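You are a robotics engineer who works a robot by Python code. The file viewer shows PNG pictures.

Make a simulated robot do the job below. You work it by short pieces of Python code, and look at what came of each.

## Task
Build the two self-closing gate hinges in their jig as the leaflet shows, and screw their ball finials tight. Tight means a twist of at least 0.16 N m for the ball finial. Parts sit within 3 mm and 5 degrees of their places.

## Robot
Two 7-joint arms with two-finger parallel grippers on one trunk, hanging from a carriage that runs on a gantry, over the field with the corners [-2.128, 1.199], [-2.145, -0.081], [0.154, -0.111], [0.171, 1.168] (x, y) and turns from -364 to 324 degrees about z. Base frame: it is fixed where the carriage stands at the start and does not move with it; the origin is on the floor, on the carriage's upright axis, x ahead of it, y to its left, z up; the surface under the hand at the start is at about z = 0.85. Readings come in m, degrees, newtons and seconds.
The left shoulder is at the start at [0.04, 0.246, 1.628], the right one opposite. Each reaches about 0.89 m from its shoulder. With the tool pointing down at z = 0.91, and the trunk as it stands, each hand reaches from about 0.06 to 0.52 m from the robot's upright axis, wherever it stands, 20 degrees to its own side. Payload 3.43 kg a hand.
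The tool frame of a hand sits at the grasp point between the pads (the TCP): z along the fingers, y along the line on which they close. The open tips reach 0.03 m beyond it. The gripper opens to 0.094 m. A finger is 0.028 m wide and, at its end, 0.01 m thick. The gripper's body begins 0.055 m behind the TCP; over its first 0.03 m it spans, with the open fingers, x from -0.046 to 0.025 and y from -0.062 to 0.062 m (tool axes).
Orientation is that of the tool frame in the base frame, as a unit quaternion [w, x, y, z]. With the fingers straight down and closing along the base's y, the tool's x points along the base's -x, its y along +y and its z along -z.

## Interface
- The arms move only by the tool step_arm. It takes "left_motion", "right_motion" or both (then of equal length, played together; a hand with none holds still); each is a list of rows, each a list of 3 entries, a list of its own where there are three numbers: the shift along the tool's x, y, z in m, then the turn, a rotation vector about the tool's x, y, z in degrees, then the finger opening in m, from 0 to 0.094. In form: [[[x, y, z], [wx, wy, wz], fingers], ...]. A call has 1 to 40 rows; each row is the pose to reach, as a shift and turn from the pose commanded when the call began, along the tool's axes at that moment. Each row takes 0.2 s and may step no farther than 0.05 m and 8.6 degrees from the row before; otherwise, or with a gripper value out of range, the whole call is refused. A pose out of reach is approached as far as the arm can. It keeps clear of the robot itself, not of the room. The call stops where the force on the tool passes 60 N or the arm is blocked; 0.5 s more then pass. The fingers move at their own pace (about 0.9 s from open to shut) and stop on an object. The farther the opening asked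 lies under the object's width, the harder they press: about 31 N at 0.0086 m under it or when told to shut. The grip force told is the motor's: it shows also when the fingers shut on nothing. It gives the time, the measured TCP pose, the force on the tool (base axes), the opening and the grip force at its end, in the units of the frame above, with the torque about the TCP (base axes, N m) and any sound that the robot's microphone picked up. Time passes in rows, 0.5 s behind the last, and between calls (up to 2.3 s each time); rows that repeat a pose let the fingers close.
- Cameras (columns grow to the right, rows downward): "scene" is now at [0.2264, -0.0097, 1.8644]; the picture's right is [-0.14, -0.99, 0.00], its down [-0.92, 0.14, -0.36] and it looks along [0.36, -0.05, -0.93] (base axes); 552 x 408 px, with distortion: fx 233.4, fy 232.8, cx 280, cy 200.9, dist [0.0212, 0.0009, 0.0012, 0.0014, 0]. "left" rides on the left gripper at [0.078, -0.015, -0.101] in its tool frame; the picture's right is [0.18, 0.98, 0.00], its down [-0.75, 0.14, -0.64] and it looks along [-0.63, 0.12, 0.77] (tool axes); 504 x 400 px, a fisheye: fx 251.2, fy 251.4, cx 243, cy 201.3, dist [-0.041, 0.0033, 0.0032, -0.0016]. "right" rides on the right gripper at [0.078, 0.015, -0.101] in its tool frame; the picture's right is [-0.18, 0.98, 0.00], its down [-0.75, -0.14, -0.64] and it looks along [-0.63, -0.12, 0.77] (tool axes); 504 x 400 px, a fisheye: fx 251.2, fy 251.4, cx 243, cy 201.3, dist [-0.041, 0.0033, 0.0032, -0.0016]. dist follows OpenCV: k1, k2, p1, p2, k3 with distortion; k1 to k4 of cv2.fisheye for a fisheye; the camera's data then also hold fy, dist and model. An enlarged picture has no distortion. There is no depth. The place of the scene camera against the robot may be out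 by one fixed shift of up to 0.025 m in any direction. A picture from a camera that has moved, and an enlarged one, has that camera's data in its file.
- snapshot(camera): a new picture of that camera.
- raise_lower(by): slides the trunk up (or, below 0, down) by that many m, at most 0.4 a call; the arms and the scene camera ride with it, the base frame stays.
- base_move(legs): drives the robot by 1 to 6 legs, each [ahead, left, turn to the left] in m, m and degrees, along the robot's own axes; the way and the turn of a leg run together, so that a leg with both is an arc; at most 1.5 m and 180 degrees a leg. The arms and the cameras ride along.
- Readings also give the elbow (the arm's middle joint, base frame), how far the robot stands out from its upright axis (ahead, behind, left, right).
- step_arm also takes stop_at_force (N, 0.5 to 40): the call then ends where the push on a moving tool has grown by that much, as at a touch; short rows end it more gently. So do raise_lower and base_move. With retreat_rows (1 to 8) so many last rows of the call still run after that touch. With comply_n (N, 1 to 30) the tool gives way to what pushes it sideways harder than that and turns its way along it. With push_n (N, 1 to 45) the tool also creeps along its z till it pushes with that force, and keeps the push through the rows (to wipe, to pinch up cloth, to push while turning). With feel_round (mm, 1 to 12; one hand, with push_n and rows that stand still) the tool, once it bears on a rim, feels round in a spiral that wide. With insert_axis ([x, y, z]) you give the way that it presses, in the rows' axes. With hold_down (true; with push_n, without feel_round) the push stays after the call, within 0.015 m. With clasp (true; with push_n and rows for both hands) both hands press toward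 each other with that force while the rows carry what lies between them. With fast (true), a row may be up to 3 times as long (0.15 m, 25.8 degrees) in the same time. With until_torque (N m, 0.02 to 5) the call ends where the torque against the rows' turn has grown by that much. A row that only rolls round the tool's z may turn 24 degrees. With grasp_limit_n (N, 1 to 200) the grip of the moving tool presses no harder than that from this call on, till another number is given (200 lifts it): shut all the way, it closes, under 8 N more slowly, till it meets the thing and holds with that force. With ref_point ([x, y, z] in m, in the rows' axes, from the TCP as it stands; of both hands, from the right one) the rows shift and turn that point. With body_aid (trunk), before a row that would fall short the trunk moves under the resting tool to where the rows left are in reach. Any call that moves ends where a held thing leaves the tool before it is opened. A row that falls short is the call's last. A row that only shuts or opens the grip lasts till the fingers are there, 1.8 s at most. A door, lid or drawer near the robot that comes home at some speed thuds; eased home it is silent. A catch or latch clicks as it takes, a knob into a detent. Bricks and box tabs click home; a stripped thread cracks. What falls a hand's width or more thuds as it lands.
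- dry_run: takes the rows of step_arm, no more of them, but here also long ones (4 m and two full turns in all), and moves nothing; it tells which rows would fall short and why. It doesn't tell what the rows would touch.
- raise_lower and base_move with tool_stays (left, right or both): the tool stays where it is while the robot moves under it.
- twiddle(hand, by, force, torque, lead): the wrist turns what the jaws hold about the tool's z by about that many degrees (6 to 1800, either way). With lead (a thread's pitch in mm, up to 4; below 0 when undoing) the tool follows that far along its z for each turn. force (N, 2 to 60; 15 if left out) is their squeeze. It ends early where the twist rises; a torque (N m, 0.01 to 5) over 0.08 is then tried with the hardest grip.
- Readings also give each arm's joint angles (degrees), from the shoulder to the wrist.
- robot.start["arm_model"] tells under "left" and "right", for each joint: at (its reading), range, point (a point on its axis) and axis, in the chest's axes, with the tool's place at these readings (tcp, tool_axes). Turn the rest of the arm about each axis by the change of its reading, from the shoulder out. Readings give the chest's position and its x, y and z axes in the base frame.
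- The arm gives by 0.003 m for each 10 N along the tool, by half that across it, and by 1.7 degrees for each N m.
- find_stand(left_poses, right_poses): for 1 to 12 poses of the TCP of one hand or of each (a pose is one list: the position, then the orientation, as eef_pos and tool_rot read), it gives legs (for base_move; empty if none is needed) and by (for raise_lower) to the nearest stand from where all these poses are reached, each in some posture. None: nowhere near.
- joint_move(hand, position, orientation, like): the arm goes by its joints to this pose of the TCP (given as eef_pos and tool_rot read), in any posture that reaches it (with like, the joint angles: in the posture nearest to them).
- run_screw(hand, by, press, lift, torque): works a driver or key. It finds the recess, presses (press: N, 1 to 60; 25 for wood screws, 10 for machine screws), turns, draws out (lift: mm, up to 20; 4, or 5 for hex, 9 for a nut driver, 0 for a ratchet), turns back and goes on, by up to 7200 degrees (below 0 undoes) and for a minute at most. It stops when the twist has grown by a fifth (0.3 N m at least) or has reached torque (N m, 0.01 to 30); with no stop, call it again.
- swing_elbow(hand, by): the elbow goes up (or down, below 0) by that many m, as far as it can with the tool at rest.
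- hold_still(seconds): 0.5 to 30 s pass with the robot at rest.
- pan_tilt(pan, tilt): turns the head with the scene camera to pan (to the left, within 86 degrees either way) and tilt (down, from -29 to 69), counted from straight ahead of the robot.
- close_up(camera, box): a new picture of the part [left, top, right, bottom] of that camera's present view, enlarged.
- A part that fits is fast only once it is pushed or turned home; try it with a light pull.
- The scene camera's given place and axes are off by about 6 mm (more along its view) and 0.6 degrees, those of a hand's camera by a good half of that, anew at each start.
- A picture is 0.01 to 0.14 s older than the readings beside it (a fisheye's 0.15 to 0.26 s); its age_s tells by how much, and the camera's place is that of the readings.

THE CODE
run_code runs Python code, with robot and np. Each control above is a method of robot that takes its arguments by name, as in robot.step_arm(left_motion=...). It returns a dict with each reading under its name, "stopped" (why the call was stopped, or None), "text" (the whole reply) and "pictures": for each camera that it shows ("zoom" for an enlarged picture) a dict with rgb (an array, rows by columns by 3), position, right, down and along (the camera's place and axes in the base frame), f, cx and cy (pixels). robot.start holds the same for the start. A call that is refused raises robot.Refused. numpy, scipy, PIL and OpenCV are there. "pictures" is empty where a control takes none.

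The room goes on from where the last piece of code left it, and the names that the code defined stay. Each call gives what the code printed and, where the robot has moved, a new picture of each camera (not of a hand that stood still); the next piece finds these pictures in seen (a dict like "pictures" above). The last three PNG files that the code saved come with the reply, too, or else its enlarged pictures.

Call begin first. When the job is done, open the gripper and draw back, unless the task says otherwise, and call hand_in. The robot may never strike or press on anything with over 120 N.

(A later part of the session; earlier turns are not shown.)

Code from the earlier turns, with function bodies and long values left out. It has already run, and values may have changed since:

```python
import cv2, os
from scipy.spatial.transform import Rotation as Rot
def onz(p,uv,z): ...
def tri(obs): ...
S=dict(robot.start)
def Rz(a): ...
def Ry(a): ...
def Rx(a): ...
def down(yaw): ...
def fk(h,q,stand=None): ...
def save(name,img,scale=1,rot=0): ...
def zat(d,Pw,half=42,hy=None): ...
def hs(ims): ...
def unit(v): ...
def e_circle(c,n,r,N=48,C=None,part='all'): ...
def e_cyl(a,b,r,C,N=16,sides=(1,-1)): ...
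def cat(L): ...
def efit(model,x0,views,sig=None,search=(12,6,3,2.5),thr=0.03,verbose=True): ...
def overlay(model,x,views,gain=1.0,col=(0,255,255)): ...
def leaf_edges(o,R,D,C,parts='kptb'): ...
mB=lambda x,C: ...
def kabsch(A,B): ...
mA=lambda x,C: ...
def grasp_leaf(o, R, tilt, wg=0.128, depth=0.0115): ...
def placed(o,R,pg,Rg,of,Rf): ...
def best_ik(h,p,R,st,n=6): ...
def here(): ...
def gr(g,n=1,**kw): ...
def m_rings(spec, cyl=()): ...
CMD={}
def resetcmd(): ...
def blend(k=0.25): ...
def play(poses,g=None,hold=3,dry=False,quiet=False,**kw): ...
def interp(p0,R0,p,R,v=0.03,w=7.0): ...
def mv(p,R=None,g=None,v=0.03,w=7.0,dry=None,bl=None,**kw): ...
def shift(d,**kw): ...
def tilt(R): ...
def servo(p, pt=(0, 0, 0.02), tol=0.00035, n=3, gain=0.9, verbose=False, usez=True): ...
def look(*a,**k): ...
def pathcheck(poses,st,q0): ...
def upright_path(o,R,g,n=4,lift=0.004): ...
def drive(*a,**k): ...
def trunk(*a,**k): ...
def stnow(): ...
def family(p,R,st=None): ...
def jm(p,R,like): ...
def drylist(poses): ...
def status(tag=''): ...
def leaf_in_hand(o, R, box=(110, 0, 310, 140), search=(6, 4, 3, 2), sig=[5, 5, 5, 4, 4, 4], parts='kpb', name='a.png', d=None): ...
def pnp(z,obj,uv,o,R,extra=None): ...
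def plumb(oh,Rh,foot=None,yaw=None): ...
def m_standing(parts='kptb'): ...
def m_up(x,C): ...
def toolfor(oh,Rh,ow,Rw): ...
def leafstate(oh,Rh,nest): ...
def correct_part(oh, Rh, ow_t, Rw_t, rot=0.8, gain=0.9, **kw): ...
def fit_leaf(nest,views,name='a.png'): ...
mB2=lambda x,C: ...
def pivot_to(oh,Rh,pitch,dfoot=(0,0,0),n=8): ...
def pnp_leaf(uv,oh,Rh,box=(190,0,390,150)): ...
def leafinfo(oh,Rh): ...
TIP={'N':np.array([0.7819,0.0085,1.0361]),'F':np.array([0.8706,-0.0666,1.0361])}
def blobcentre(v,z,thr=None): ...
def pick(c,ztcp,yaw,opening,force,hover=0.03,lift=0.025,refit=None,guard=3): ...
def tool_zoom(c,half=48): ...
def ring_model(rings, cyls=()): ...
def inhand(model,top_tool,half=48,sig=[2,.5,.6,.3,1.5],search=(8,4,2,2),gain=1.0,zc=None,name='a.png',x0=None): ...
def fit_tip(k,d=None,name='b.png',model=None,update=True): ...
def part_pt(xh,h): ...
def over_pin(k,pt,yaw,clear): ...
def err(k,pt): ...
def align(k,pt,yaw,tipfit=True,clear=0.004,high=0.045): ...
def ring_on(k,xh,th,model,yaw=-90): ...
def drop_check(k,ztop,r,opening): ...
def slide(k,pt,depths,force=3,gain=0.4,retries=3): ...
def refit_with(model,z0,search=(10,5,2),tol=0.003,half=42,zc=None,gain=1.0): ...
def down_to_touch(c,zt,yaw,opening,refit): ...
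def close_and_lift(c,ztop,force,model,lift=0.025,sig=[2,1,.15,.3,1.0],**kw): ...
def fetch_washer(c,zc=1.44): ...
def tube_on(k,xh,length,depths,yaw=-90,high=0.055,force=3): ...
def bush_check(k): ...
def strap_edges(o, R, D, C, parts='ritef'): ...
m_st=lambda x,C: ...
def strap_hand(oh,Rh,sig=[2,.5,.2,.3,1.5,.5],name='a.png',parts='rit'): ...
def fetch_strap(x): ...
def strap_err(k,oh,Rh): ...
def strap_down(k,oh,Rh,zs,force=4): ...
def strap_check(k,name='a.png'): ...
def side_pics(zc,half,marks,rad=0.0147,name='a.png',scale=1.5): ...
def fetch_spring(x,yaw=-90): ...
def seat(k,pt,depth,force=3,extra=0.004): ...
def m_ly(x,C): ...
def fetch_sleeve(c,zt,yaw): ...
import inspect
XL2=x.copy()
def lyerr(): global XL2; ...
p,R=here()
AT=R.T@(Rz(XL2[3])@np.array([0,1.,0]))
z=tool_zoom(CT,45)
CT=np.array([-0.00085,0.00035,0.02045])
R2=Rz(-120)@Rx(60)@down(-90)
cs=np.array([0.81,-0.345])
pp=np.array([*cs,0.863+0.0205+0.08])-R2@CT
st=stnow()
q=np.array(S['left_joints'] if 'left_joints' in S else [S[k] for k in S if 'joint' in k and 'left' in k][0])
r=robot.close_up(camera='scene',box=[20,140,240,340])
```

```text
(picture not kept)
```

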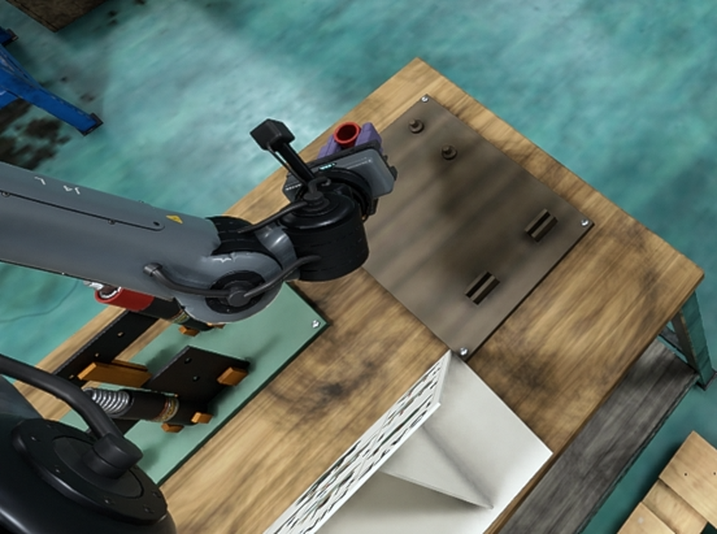

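```python
pp=np.array([*cs,0.863+0.0205])-R2@CT
mv(pp+[0,0,0.05],R2,v=0.015,stop_at_force=4); assert not S['stopped']
mv(pp+[0,0,0.012],R2,v=0.008,stop_at_force=4); assert not S['stopped']
d=look(); print(d['p']+d['R']@CT, d['R']@AT)
def m_sl_t(x,C):
    c=np.array(x[:3])*1e-3; a=Ry(x[3])@Rz(x[4])@np.array([1.,0,0]); h=0.02053; r=0.01487
    return cat([e_circle(c+a*(h-0.0003),a,r,40),e_circle(c-a*(h-0.0003),a,r,24,C,'near'),e_cyl(c-a*h,c+a*h*0.3,r,C,8)])
z=tool_zoom(CT,45)
x=efit(m_sl_t,[*CT*1e3,30,0],[z],sig=[.5,.3,.5,2,0.3],search=(5,3,2)); save('a.png',overlay(m_sl_t,x,[z]),1.0)
```

```text
mv F [-0.2, 0.9, -1.0] T [-0.03, 0.03, -0.02] gap 0.0288 ff 14.8 p [0.7943, -0.3366, 0.9432] q [-8, 80, -69, 99, 48, -60, -75] 
mv F [0.7, 0.5, -0.7] T [-0.02, 0.0, 0.01] gap 0.0288 ff 14.8 p [0.7932, -0.335, 0.9064] q [-7, 74, -69, 92, 48, -57, -76] 
look n 74 med 0.06 corr [ 0.53  0.58  1.16 -0.03 -0.01 -0.08] sig [0.09 0.11 0.17] p [ 0.7951 -0.3352  0.9077] z [ 0.7507 -0.4346 -0.4977] yaw 150.19
[ 0.8099 -0.3442  0.8968] [-0.0006  0.0027  1.    ]
fit [-0.64  0.36 20.46 30.37 -0.14] sd [0.05 0.02 0.07 0.05 0.05] n 57 / 68 med px 0.21 inl 0.96
at 1011 s; pictures: scene, left, z.png, a.png
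```

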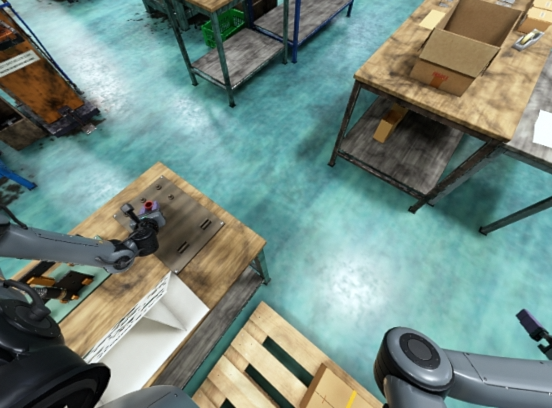

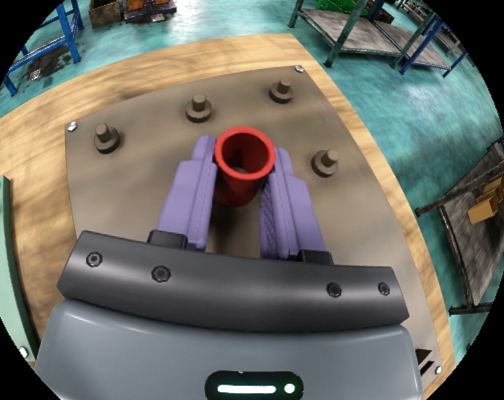

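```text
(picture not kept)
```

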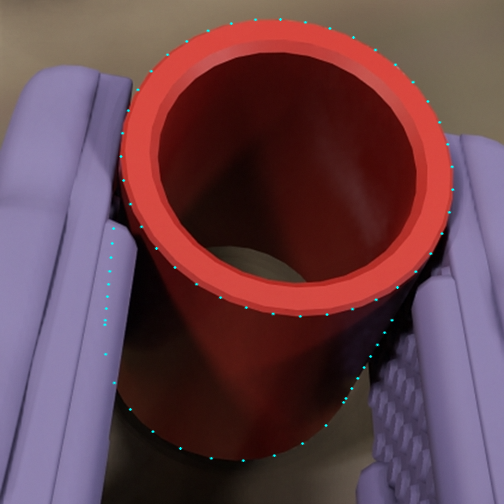

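```python
shift([0,0,-0.017],v=0.0015,stop_at_force=2.5)
d=look(); cc=d['p']+d['R']@CT; print(cc)
assert S['stopped'] and abs(cc[2]-0.8835)<0.0025
gr(0.034,n=3); gr(0.048,n=2)
d=look(); z=zat(d,cc,50); save('a.png',z['rgb'],0.9)
shift(np.array([0,0,0.05])-R2[:,2]*0.01,v=0.008)
```

```text
mv F [-0.2, -0.1, 0.1] T [0.02, -0.03, 0.0] gap 0.0288 ff 14.6 p [0.7951, -0.3367, 0.8939] q [-6, 72, -69, 89, 48, -56, -76] STOP stopped in row 11 (left hand): the force on the tool changed by as much as was asked; the comma
look n 70 med 0.04 corr [-0.1   0.3   0.66 -0.04 -0.02  0.02] sig [0.08 0.12 0.17] p [ 0.7958 -0.3365  0.8942] z [ 0.7504 -0.4342 -0.4983] yaw 150.22
[ 0.8106 -0.3455  0.8833]
grip F [-0.6, 0.5, 0.7] T [-0.01, 0.0, 0.03] gap 0.0337 ff 0.1 p [0.7951, -0.3366, 0.8938] q [-6, 72, -69, 89, 48, -56, -76] 
grip F [-0.2, 0.1, -0.3] T [0.01, 0.0, 0.0] gap 0.0475 ff 0.1 p [0.795, -0.3366, 0.8937] q [-6, 72, -69, 89, 48, -56, -76] 
look n 70 med 0.05 corr [-0.07  0.27  0.72 -0.02 -0.01  0.02] sig [0.08 0.12 0.17] p [ 0.7958 -0.3365  0.8941] z [ 0.7503 -0.4339 -0.4987] yaw 150.17
mv F [0.3, 0.9, 0.3] T [0.01, 0.01, -0.01] gap 0.0475 ff 0.0 p [0.7867, -0.3312, 0.9486] q [-8, 80, -69, 101, 52, -61, -78]
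at 1018 s; pictures: scene, left, z.png, a.png
```

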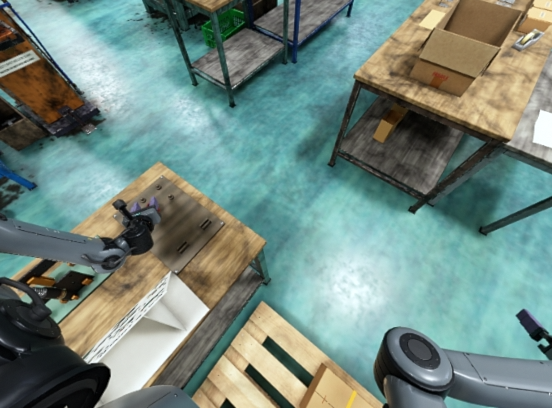

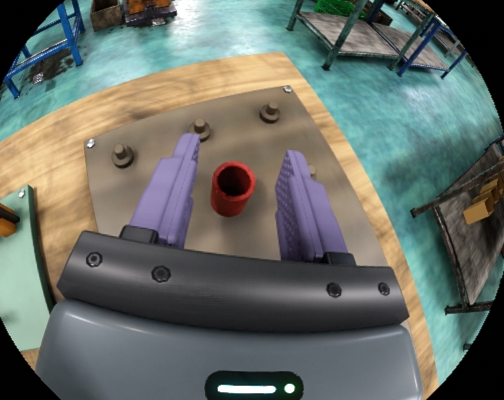

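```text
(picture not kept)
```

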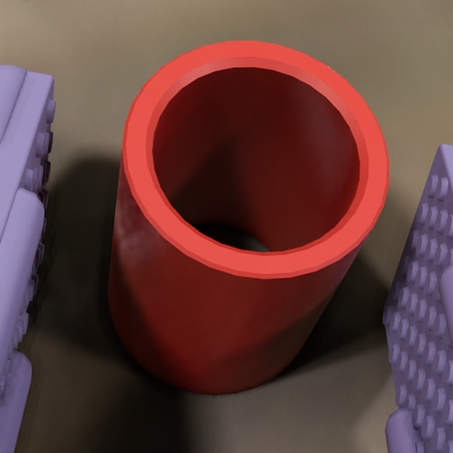

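```python
mv([0.79,-0.335,1.0],R2,v=0.02)
mv([0.81,-0.345,1.01],down(150),w=6)
mv([0.81,-0.345,1.01],down(-120))
mv([0.81,-0.345,1.0],down(-90))
xh=fetch_sleeve([0.8106,-0.3455],0.9038,-90); print(xh)
```

```text
mv F [0.2, 0.6, 0.2] T [0.01, 0.02, -0.02] gap 0.0475 ff 0.0 p [0.7882, -0.3342, 1.0002] q [-9, 89, -69, 110, 51, -64, -76] 
mv F [0.2, 0.6, 0.4] T [0.01, -0.01, -0.01] gap 0.0475 ff 0.0 p [0.8074, -0.3438, 1.0104] q [6, 98, -47, 90, -49, 8, -33] 
mv F [-0.5, 0.0, 0.3] T [-0.03, 0.0, 0.0] gap 0.0475 ff 0.0 p [0.8076, -0.3439, 1.0109] q [13, 97, -52, 90, -51, 7, 56] 
mv F [-0.4, -1.3, 0.1] T [-0.01, 0.04, 0.01] gap 0.0475 ff 0.1 p [0.8088, -0.3437, 0.9994] q [14, 96, -54, 88, -51, 6, 86] 
fit [ 810.99 -345.74  903.83] sd [0.02 0.03 0.05] n 81 / 92 med px 0.37 inl 0.86
  err [ 1.3  -1.33  0.47] z [ 0.0004  0.0008 -1.    ] n 174
  err [ 0.93 -0.79  0.56] z [ 0.0002  0.0016 -1.    ] n 174
  err [ 0.32 -1.35  0.17] z [ 0.0004  0.0007 -1.    ] n 92
  err [-0.24  0.11  0.05] z [ 0.0005  0.0005 -1.    ] n 94
grip F [-0.1, -0.1, -0.3] T [-0.02, -0.02, 0.01] gap 0.0288 ff 10.1 p [0.8112, -0.3476, 0.9152] q [13, 83, -54, 76, -49, 3, 79] 
look n 79 med 0.06 corr [-0.61  0.75  1.16 -0.07  0.   -0.  ] sig [0.08 0.05 0.04] p [ 0.8107 -0.3464  0.9162] z [ 0.0005  0.0005 -1.    ] yaw -89.97
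mv F [-0.2, -0.1, -1.1] T [0.05, -0.01, 0.02] gap 0.0288 ff 10.2 p [0.8108, -0.3468, 0.9415] q [13, 87, -54, 80, -50, 4, 81] 
[ 0.6845  0.3    12.4438] 0.0288
fit [ 1.49  0.33 11.79  0.09 -0.98] sd [0.06 0.05 0.1  0.09 0.05] n 63 / 67 med px 0.21 inl 0.92
[ 1.4926  0.3349 11.7924  0.0902 -0.9771]
at 1039 s; pictures: scene, left, c.png, z.png, a.png
```

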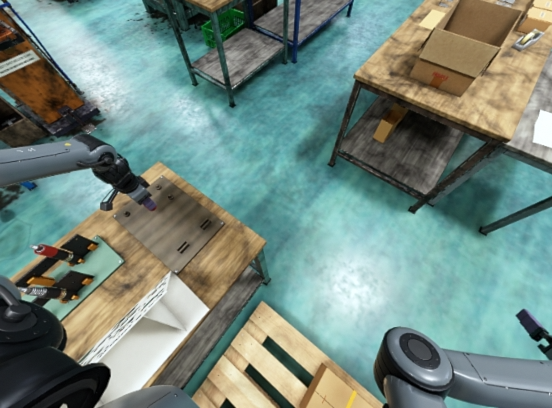

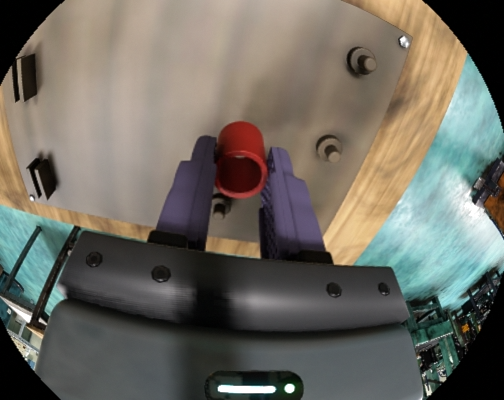

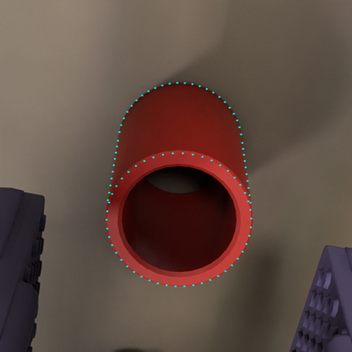

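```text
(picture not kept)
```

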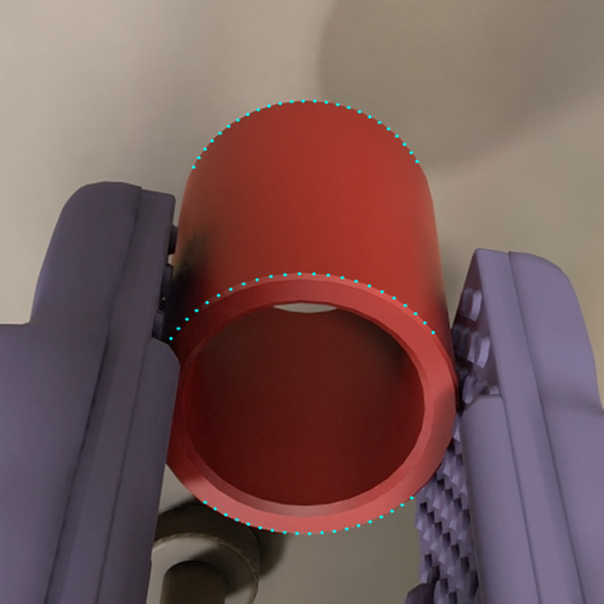

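```python
xh=np.array([0.72,0.3,12.4,0,0])
mv([0.78,-0.33,1.05],down(-90))
trunk(1.57)
drive(0.155,0.13,-72); status()
pt=part_pt(xh,41)
mv([TIP['N'][0],TIP['N'][1]+0.02,1.17],down(-90))
mv(*over_pin('N',pt,-90,0.055))
e=align('N',pt,-90,high=0.055)
d=look(verbose=True)
z=zat(d,TIP['N']+[0,0,0.0],60); save('a.png',z['rgb'],1.0)
```

```text
mv F [0.4, 0.1, -0.5] T [0.0, -0.03, 0.03] gap 0.0288 ff 10.4 p [0.7796, -0.3297, 1.0496] q [14, 106, -55, 102, -48, 8, 93] 
chest [0.1452, -0.0938, 1.5685]
trunk F [0.1, -1.7, -1.2] T [0.0, -0.02, 0.0] gap 0.0288 ff 9.7 p [0.7782, -0.3291, 1.189] q [16, 106, -56, 102, -49, 7, 93] 
stand [0.1528, 0.1315, -71.4] [0.1519, 0.13, 1.5701]
drive F [0.2, -0.3, -1.4] T [-0.02, 0.01, -0.01] gap 0.0288 ff 10.0 p [0.8264, 0.0825, 1.1903] q [16, 106, -56, 102, -49, 7, 93] 
 F [0.2, -0.3, -1.4] T [-0.02, 0.01, -0.01] gap 0.0288 ff 10.0 p [0.8264, 0.0825, 1.1903] q [16, 106, -56, 102, -49, 7, 93] 
mv F [-0.1, 0.5, -0.9] T [-0.01, 0.03, 0.01] gap 0.0288 ff 10.2 p [0.7805, 0.0282, 1.1699] q [15, 97, -48, 105, -57, -2, 83] 
mv F [-0.1, 0.0, -0.4] T [-0.01, 0.0, 0.01] gap 0.0288 ff 10.3 p [0.7797, 0.0086, 1.1443] q [16, 90, -45, 100, -61, -5, 81] 
fit [ 781.94    8.5  1036.09] sd [0.02 0.03 0.05] n 48 / 48 med px 0.34 inl 1.00
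tip shift [ 0.06  0.04 -0.01]
  part-tip [ 1.35  0.31 13.63] n 518
  part-tip [-0.17 -0.58  9.56] n 516
  part-tip [0.28 0.65 4.05] n 507
  part-tip [-0.05  0.69  4.17] n 508
  part-tip [ 0.07 -0.57  3.92] n 513
look n 514 med 0.12 corr [ 0.15 -0.13 -0.05 -0.08 -0.01  0.02] sig [0.06 0.06 0.02] p [0.7817 0.0072 1.0934] z [ 0.0005  0.0007 -1.    ] yaw -89.91
at 1054 s; pictures: scene, right, left, b.png, z.png, a.png
```

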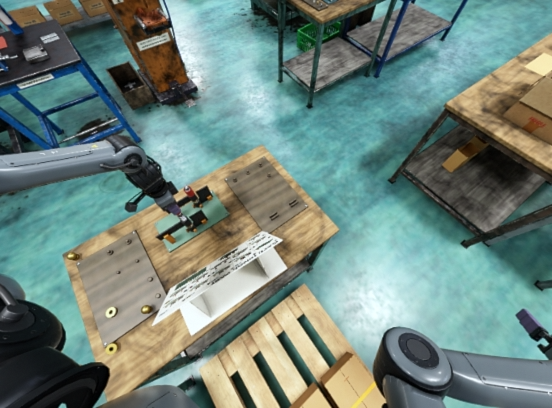

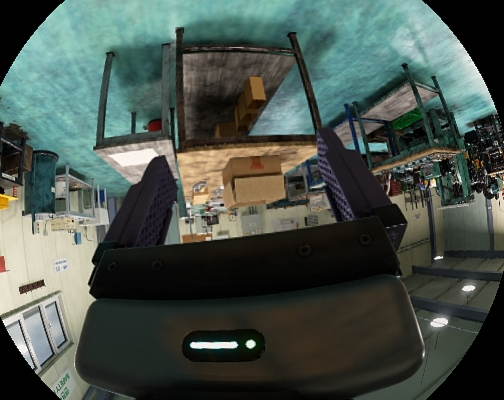

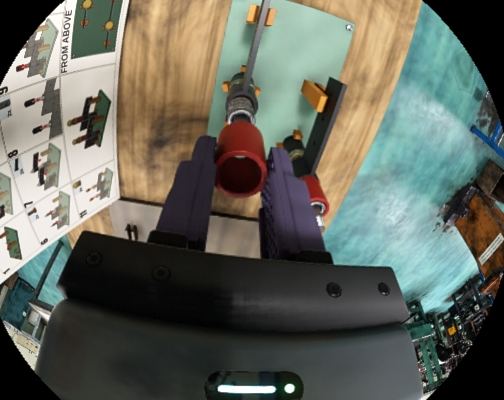

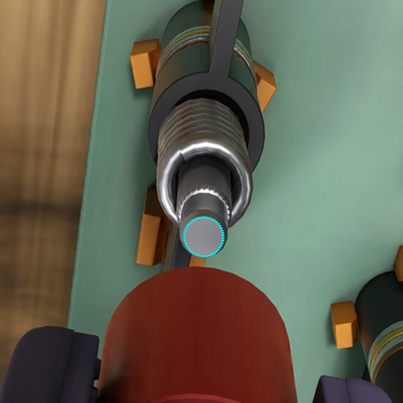

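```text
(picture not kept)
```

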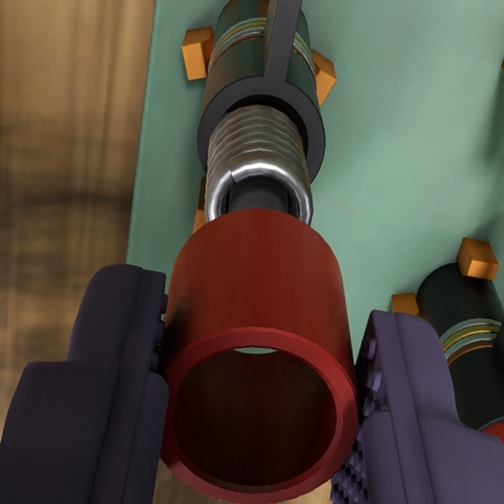

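```python
ok=slide('N',pt,[0.008,0.020,0.025,0.035,0.062]); print(ok); assert ok
e=seat('N',pt,0.068); status()
d=look(); z=zat(d,TIP['N']+[0,0,-0.035],60); save('a.png',z['rgb'],1.0)
```

```text
part-tip [ 0.09 -0.59  3.92] n 514
  part-tip [ 0.01  0.09 -8.22] n 488
  part-tip [ -0.37  -0.56 -19.47] n 468
  part-tip [ -0.     0.18 -25.75] n 462
  part-tip [ -0.07  -0.33 -34.38] n 450
  part-tip [ -0.06   0.17 -61.96] n 388
slid F [0.0, -0.6, -0.9] T [-0.02, 0.0, 0.03] gap 0.0288 ff 10.8 p [0.7813, 0.0085, 1.0272] q [13, 75, -49, 83, -54, -11, 70] 
True
  part-tip [ -0.06   0.17 -61.96] n 388
mv F [0.2, 0.2, 0.4] T [0.03, 0.01, 0.03] gap 0.0288 ff 10.0 p [0.7822, 0.0077, 1.0211] q [14, 74, -49, 82, -53, -11, 69] STOP stopped in row 6 (left hand): the force on the tool changed by as much as was asked; the comman
  part-tip [  1.47  -0.29 -67.65] n 373
seat z 0.9684466121525401
 F [0.2, 0.2, 0.4] T [0.03, 0.01, 0.03] gap 0.0288 ff 10.0 p [0.7822, 0.0077, 1.0211] q [14, 74, -49, 82, -53, -11, 69] STOP stopped in row 6 (left hand): the force on the tool changed by as much as was asked; the comman
look n 375 med 0.09 corr [ 0.82  0.04  0.43 -0.05  0.03  0.01] sig [0.06 0.05 0.03] p [0.7832 0.0074 1.0218] z [-0.0007  0.0011 -1.    ] yaw -89.91
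at 1064 s; pictures: scene, left, z.png, a.png
```

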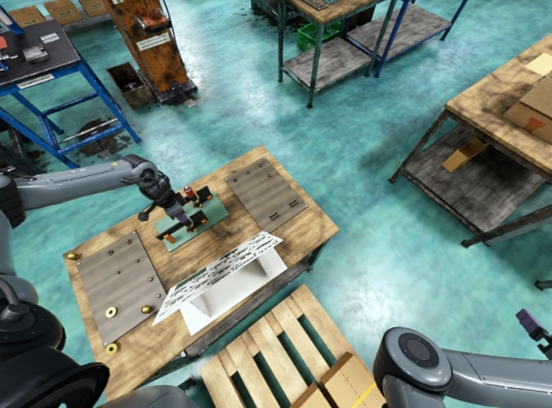

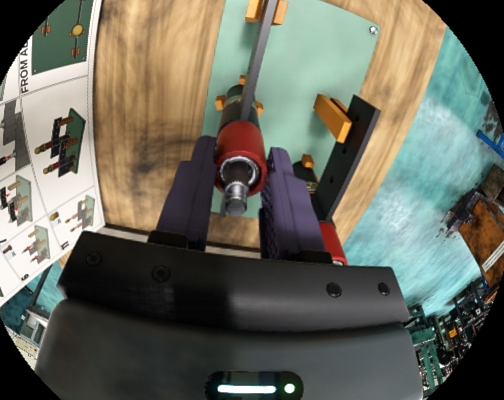

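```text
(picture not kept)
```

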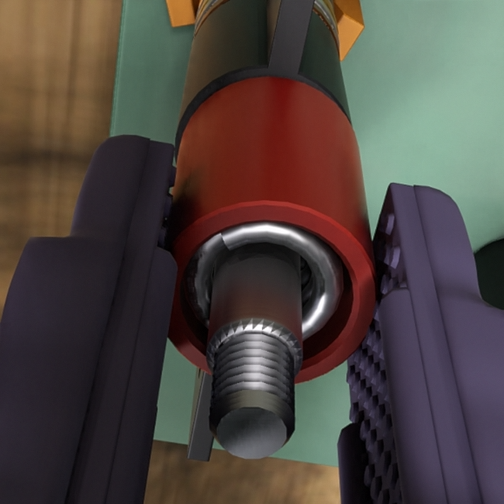

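```python
shift([-0.0011,0.0002,0.0],quiet=True,hold=2); e=err('N',pt)
gr(0.044,n=3)
mv([*CMD['p'][:2],1.10],v=0.01); 
d=look(); z=zat(d,TIP['N']+[0,0,-0.035],60); save('a.png',z['rgb'],0.8)
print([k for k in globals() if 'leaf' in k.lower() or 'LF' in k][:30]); import glob; print(glob.glob('*.png')[:60], os.getcwd())
```

```text
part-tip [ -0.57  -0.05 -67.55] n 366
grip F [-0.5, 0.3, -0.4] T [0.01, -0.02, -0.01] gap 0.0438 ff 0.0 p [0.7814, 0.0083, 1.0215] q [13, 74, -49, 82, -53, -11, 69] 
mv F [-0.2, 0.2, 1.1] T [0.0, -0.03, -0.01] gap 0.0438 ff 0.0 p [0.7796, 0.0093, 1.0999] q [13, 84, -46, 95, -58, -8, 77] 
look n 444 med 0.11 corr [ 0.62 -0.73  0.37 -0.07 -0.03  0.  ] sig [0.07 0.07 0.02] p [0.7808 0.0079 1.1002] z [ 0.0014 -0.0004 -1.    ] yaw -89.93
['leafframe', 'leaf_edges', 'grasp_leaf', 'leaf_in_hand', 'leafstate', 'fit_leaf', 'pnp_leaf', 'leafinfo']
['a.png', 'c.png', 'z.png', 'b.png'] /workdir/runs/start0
at 1068 s; pictures: scene, left, z.png, a.png
```

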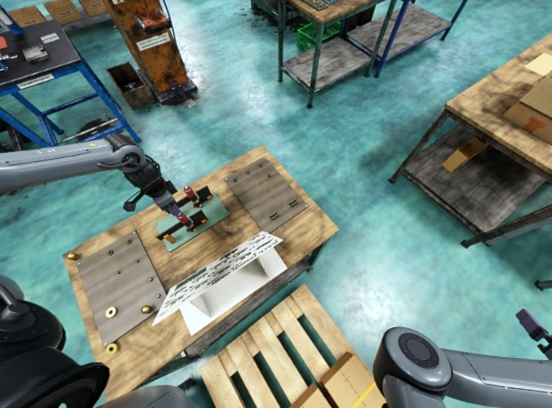

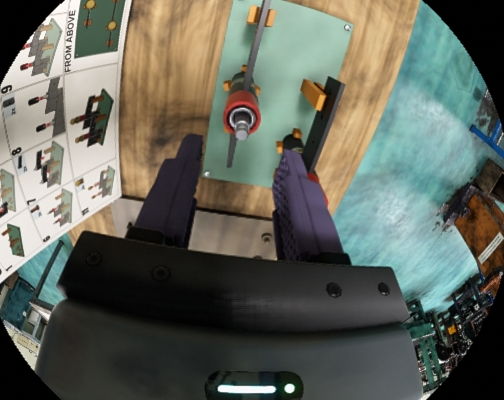

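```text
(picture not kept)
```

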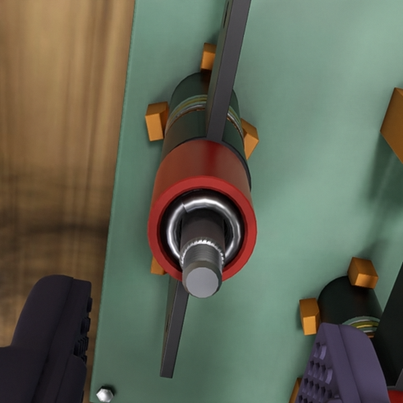

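```python
mv([0.74,0.03,1.16],down(-90),g=0.09)
Rl=Ry(25)@down(-90); print(Rl[:,2])
mv([0.68,0.0,1.12],Rl)
d=look(usemap=False)
def leaflet_view(y0,y1,name,res=0.0005):
    # rectify the leaflet's face
    top=np.array([0.45,0,1.10]); bot=np.array([0.545,0,0.86]); v=unit(bot-top); L=np.linalg.norm(bot-top)
    c=(top+bot)/2+[0,(y0+y1)/2,0]; 
    return c
r=robot.close_up(camera='left',box=[0,0,252,200]); save('a.png',r['pictures']['zoom']['rgb'],1.5)
```

```text
mv F [0.4, 0.2, 0.7] T [0.02, -0.01, -0.02] gap 0.0897 ff 0.0 p [0.7396, 0.031, 1.1604] q [12, 97, -47, 112, -55, -6, 88] 
[-0.4226  0.     -0.9063]
mv F [0.8, -0.4, -0.5] T [-0.03, 0.0, 0.0] gap 0.0897 ff 0.0 p [0.6786, -0.0001, 1.1203] q [14, 82, -44, 97, -65, 14, 80] 
look n 0 med 0.00 corr [0. 0. 0. 0. 0. 0.] sig [0.5 0.5 0.5] p [ 0.6789 -0.0008  1.1201] z [-0.4233  0.0009 -0.906 ] yaw -89.96
at 1071 s; pictures: scene, left, z.png, a.png
```

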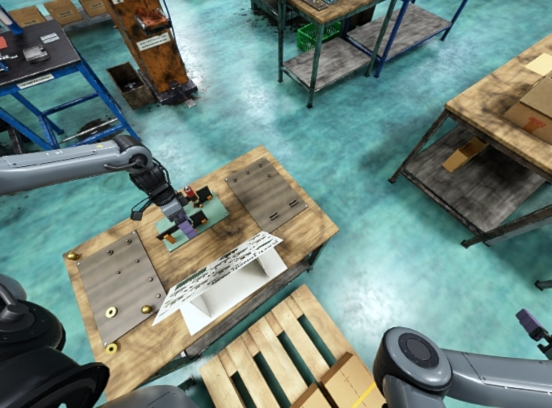

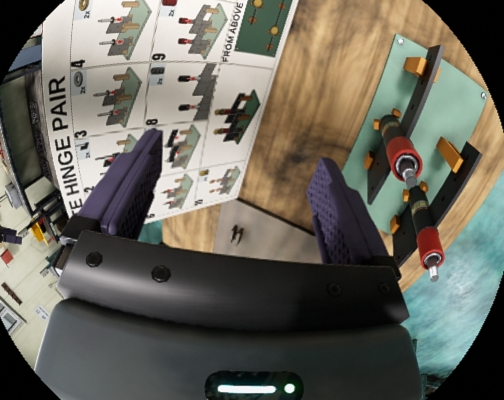

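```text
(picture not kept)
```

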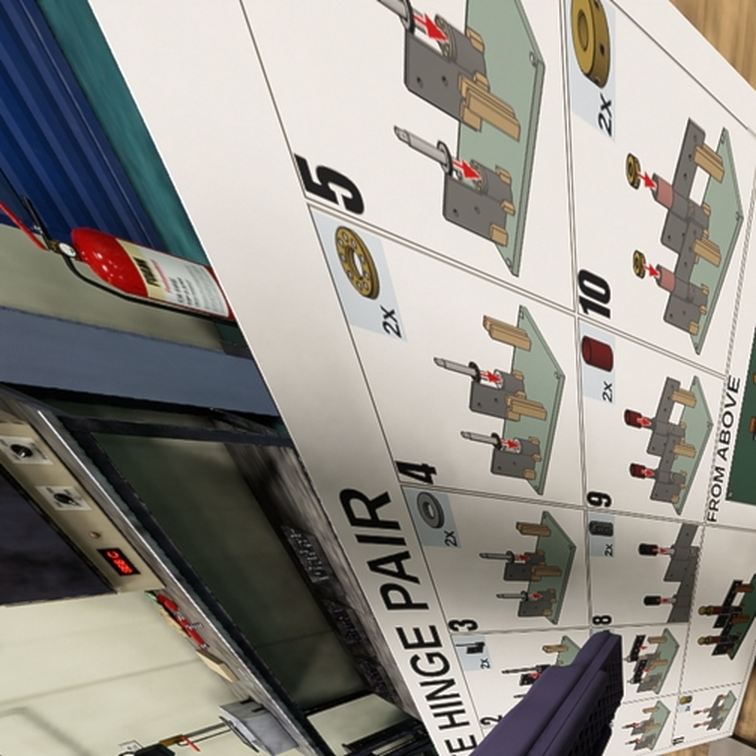

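```python
def rot90(im): return np.ascontiguousarray(np.rot90(im,-1))
r=robot.close_up(camera='left',box=[205,65,285,150]); save('b.png',rot90(r['pictures']['zoom']['rgb']),1.4)
mv([0.68,0.13,1.10],Rl)
r=robot.close_up(camera='left',box=[140,30,250,130]); save('a.png',rot90(r['pictures']['zoom']['rgb']),1.4)
```

```text
mv F [0.1, 0.2, -0.2] T [0.01, 0.03, 0.0] gap 0.0897 ff 0.1 p [0.6803, 0.1333, 1.1007] q [0, 99, -60, 105, -34, 21, 78]
at 1073 s; pictures: scene, left, b.png, a.png
```

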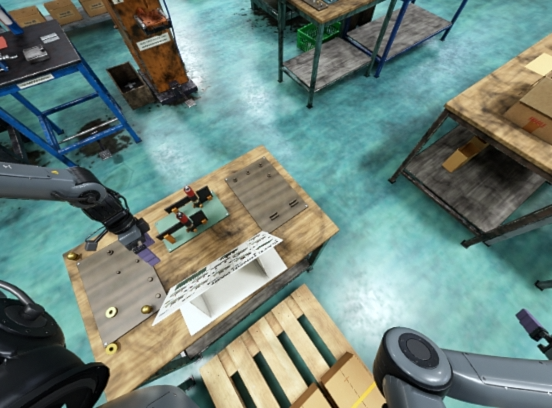

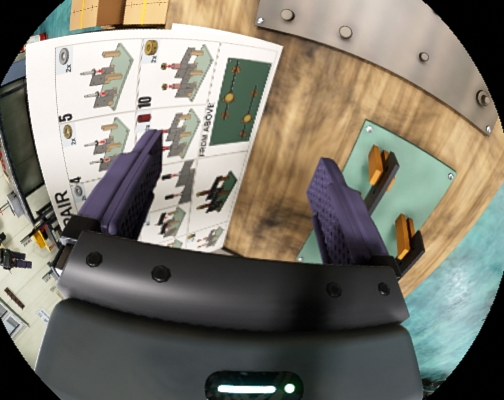

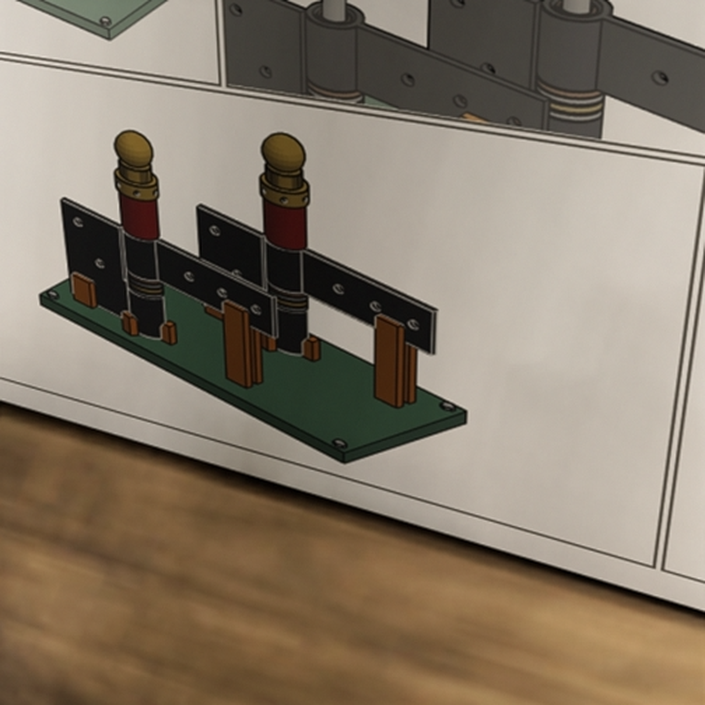

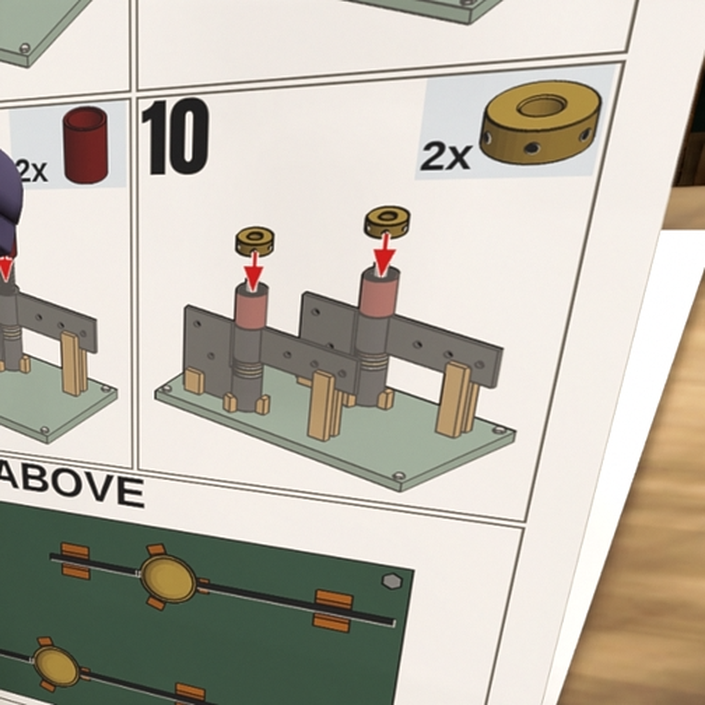

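```python
mv([0.70,0.25,1.10],down(-90),g=0.06)
trunk(1.50)
mv([0.66,0.36,0.99],down(-90))
d=look(); dA=d
zA1=zat(d,[0.660,0.388,0.87],45); zA2=zat(d,[0.555,0.43,0.86],45); zAf=zat(d,[0.59,0.283,0.885],45)
save('a.png',hs([zA1['rgb'],zA2['rgb'],zAf['rgb']]),0.9)
```

```text
mv F [0.3, 0.0, 0.3] T [0.02, -0.03, -0.04] gap 0.062 ff 0.1 p [0.7006, 0.2498, 1.0997] q [-6, 109, -82, 117, -1, -8, 74] 
chest [0.152, 0.131, 1.499]
trunk F [0.0, -0.5, 0.0] T [0.02, -0.01, 0.01] gap 0.0611 ff 0.1 p [0.6992, 0.2513, 1.029] q [-5, 109, -83, 117, -2, -8, 74] 
mv F [0.2, -0.4, 0.8] T [-0.01, -0.01, -0.02] gap 0.0611 ff 0.0 p [0.6604, 0.3591, 0.989] q [-12, 99, -99, 109, 21, -9, 66] 
look n 61 med 0.13 corr [ 1.18 -0.23  0.91 -0.03  0.05  0.37] sig [0.22 0.22 0.21] p [0.6627 0.3583 0.9893] z [-0.0009 -0.0018 -1.    ] yaw -90.12
at 1078 s; pictures: scene, right, left, z.png, a.png
```

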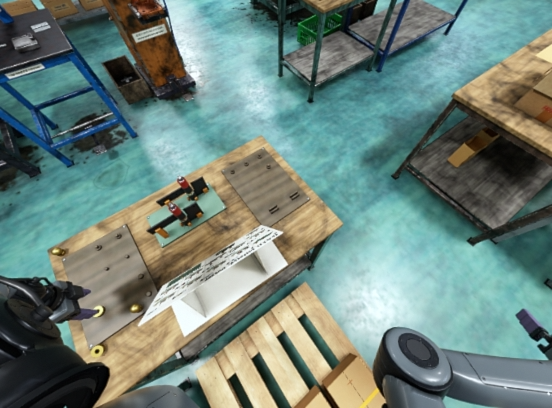

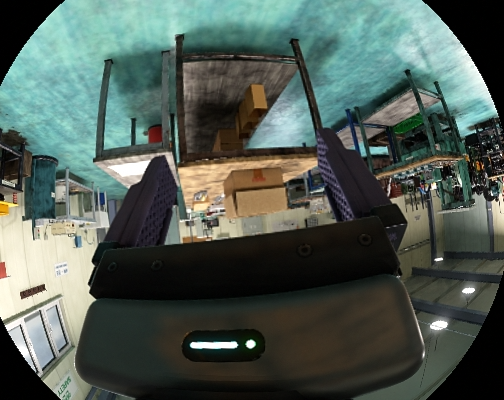

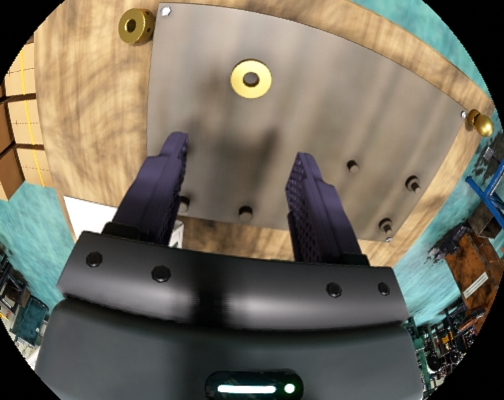

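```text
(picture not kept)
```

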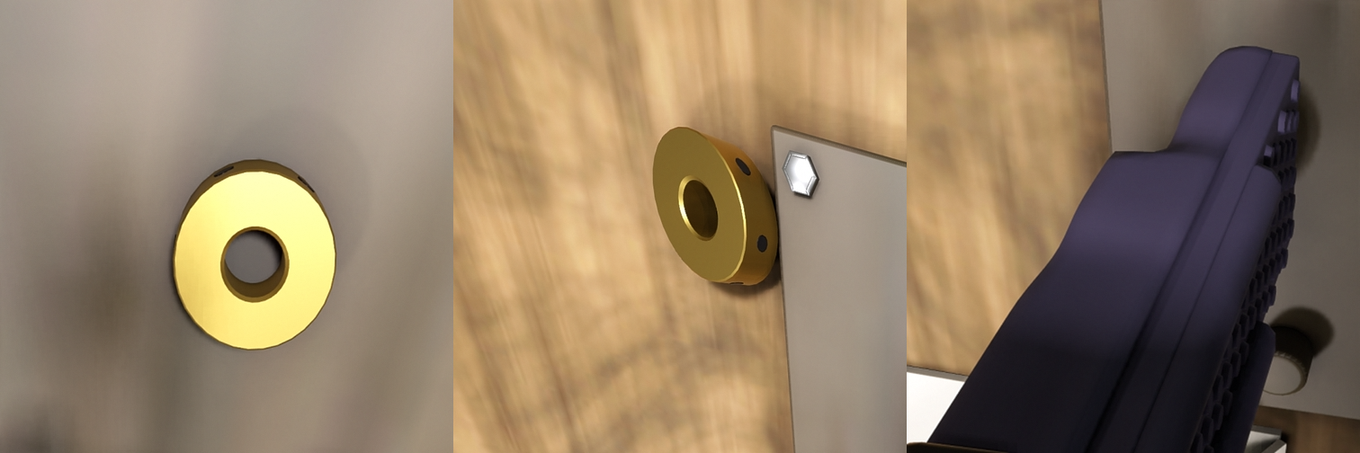

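```python
mv([0.60,0.37,0.975],down(-90))
dB=look()
zB1=zat(dB,[0.660,0.388,0.87],45); zB2=zat(dB,[0.555,0.43,0.86],45); zBf=zat(dB,[0.59,0.283,0.885],45)
mv([0.62,0.425,0.96],down(-90))
dC=look()
zC1=zat(dC,[0.660,0.388,0.87],45); zC2=zat(dC,[0.555,0.43,0.86],45); zCf=zat(dC,[0.59,0.283,0.885],45)
save('a.png',hs([zB1['rgb'],zB2['rgb'],zBf['rgb']]),0.9)
save('b.png',hs([zC1['rgb'],zC2['rgb'],zCf['rgb']]),0.9)
```

```text
mv F [-0.3, -0.3, -0.7] T [0.02, -0.02, -0.01] gap 0.0611 ff 0.0 p [0.5979, 0.3712, 0.9755] q [-14, 93, -102, 112, 28, -17, 62] 
look n 13 med 0.23 corr [ 0.4  -0.88  1.13 -0.16 -0.04  0.02] sig [0.29 0.4  0.37] p [0.5988 0.3707 0.9761] z [ 0.0016 -0.0027 -1.    ] yaw -90.47
mv F [0.3, -0.6, -0.7] T [-0.03, -0.02, 0.0] gap 0.0611 ff 0.0 p [0.6197, 0.4258, 0.9602] q [-18, 88, -105, 101, 34, -11, 65] 
look n 0 med 0.00 corr [0. 0. 0. 0. 0. 0.] sig [0.5 0.5 0.5] p [0.6205 0.4255 0.9603] z [-0.0002 -0.0017 -1.    ] yaw -90.00
at 1081 s; pictures: scene, left, z.png, a.png, b.png
```

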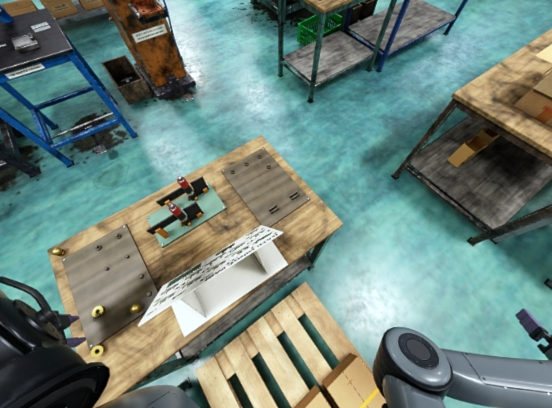

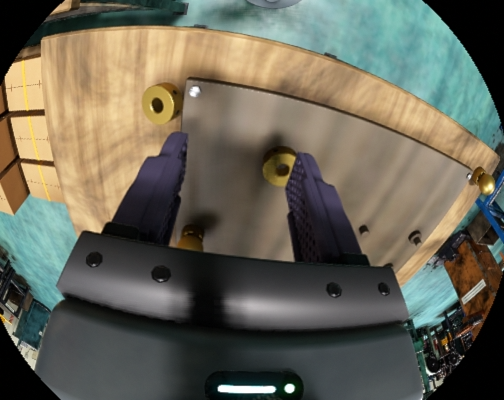

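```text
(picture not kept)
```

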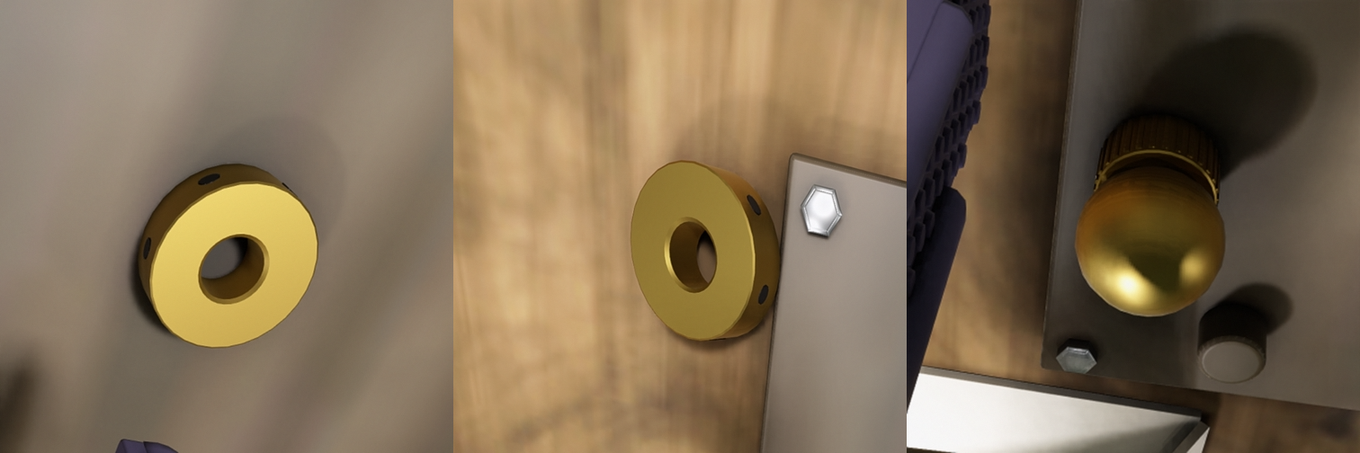

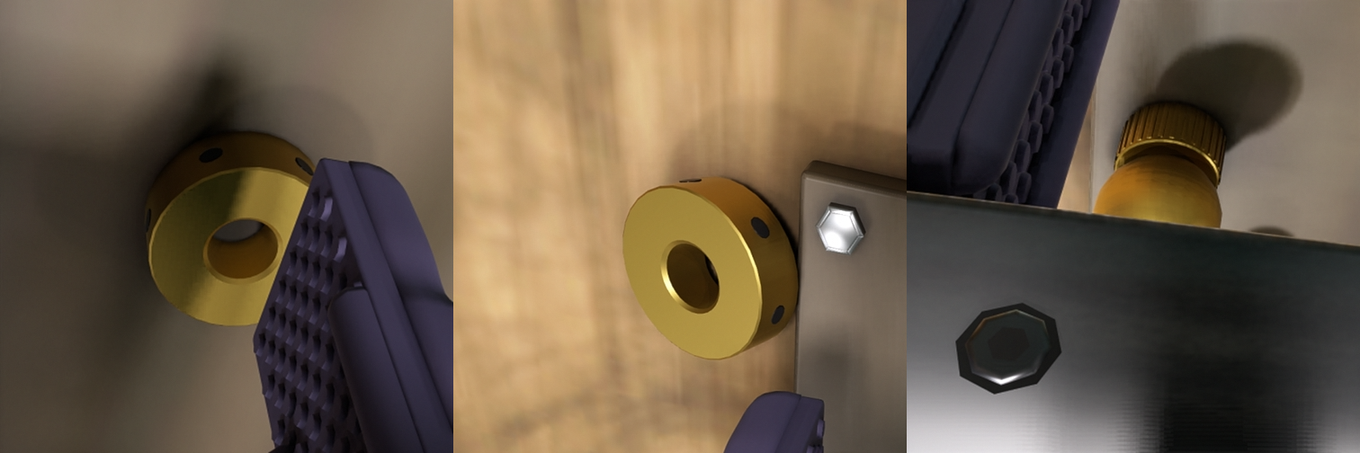

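```python
m_col=m_rings([lambda x:(0,x[3]-0.3,'far'),lambda x:(0,x[3]-0.3,'near'),lambda x:(-x[4],x[3]-0.2,'near'),lambda x:(0,x[5],'all')])
def seedc(z,u,zt):
    return onz(z,u,zt)
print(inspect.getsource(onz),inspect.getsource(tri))
s=504/453
pA=tri([(zA1,np.array([255,262])*s),(zB1,np.array([234,266])*s),(zC1,np.array([240,248])*s)]) if False else None
for z,u in [(zA1,[255,262]),(zB1,[234,266]),(zC1,[240,248])]: print(onz(z,np.array(u)*s,0.876))
for z,u in [(zA2,[699-453,207]),(zB2,[690-453,254]),(zC2,[692-453,275])]: print(onz(z,np.array(u)*s,0.865))
```

```text
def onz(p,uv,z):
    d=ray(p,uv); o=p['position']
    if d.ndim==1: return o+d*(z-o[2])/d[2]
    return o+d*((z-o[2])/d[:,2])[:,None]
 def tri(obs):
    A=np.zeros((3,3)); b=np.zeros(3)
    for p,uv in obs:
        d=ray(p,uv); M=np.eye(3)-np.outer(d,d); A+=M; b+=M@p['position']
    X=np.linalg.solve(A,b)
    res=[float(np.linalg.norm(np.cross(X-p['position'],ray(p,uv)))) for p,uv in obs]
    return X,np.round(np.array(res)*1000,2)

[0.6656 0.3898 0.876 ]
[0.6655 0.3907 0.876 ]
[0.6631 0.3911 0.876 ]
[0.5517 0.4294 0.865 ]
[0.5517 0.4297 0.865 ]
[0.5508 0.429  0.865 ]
at 1081 s; pictures: none, as the robot has not moved
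```

```python
xc1=efit(m_col,[665.5,390.2,876,17.3,13,7.2],[zA1,zB1],sig=[3,3,3,1,2,1],search=(10,6,3,2))
xc2=efit(m_col,[551.5,429.4,865,17.3,13,7.2],[zA2,zB2,zC2],sig=[3,3,3,1,2,1],search=(10,6,3,2))
save('a.png',overlay(m_col,xc1,[zA1,zB1]),0.9); save('b.png',overlay(m_col,xc2,[zA2,zB2,zC2]),0.9)
```

```text
fit [665.61 389.05 874.96  17.06  15.58   7.2 ] sd [0.02 0.02 0.09 0.01 0.16 0.01] n 205 / 240 med px 0.23 inl 0.74
fit [552.96 429.41 868.69  16.37  17.39   5.79] sd [0.04 0.03 0.12 0.03 0.19 0.02] n 180 / 360 med px 0.78 inl 0.59
at 1081 s; pictures: a.png, b.png
```

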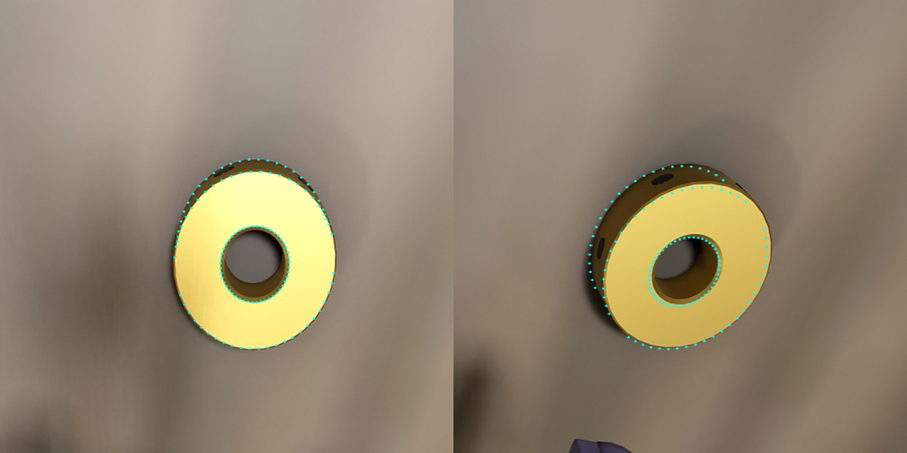

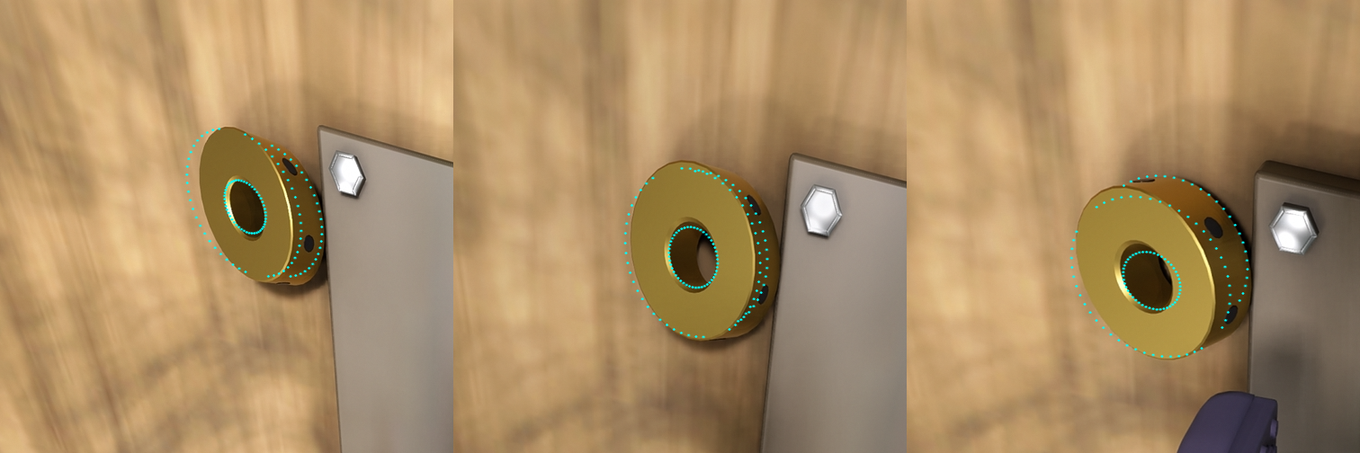

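```python
def m_colt(x,C):
    c=np.array(x[:3])*1e-3; n=Rx(x[3])@Ry(x[4])@np.array([0,0,1.])
    return cat([e_circle(c-n*0.0002,n,x[5]*1e-3,48,C,'far'),e_circle(c,n,(x[5]-0.4)*1e-3,48,C,'near'),e_circle(c-n*(x[6]-0.3)*1e-3,n,x[5]*1e-3,40,C,'near'),e_circle(c,n,x[7]*1e-3,40)])
X,res=tri([(zA2,np.array([699-453,207])*s),(zB2,np.array([690-453,254])*s),(zC2,np.array([692-453,275])*s)]); print(X,res)
x2=efit(m_colt,[*X*1e3,0,-18,17.1,13,7.2],[zA2,zB2,zC2],sig=[3,3,3,10,10,.5,2,.3],search=(12,8,5,3,2))
save('b.png',overlay(m_colt,x2,[zA2,zB2,zC2]),0.9)
for z in (zA2,zB2,zC2):
    x=efit(m_colt,x2,[z],sig=[2,2,2,3,3,.1,2,.1],search=(5,3,2))
for z in (zA1,zB1):
    x=efit(m_colt,[665.5,390,875.5,0,0,17.1,13,7.2],[z],sig=[2,2,.1,.05,.05,1,2,.3],search=(8,5,3,2))
save('a.png',overlay(m_colt,x,[z]),0.9)
```

```text
[0.5517 0.4296 0.866 ] [0.4  0.32 0.6 ]
fit [552.47 429.27 867.19   1.04 -21.56  17.58  11.69   6.72] sd [0.04 0.02 0.1  0.23 0.2  0.03 0.09 0.02] n 237 / 324 med px 0.58 inl 0.64
fit [551.22 428.93 864.08  -0.24 -20.6   17.54  13.34   6.47] sd [0.48 0.03 1.04 0.21 0.23 0.08 0.15 0.04] n 107 / 108 med px 0.26 inl 0.93
fit [552.23 429.32 865.17   1.53 -20.13  17.54  14.02   6.62] sd [0.18 0.08 1.02 0.36 0.36 0.08 0.27 0.04] n 104 / 108 med px 0.61 inl 0.72
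fit [550.41 428.37 864.08   0.13 -21.13  17.53  13.27   6.52] sd [0.29 0.35 0.96 0.25 0.27 0.08 0.13 0.04] n 106 / 108 med px 0.34 inl 0.72
fit [665.51 389.29 875.5    0.01   0.01  16.94  13.68   7.19] sd [0.02 0.03 0.1  0.05 0.05 0.02 0.31 0.02] n 107 / 108 med px 0.34 inl 0.93
fit [665.66 389.93 875.5    0.01   0.01  17.06  13.98   7.22] sd [0.04 0.03 0.1  0.05 0.05 0.02 0.12 0.02] n 106 / 108 med px 0.39 inl 0.96
at 1081 s; pictures: b.png, a.png
```

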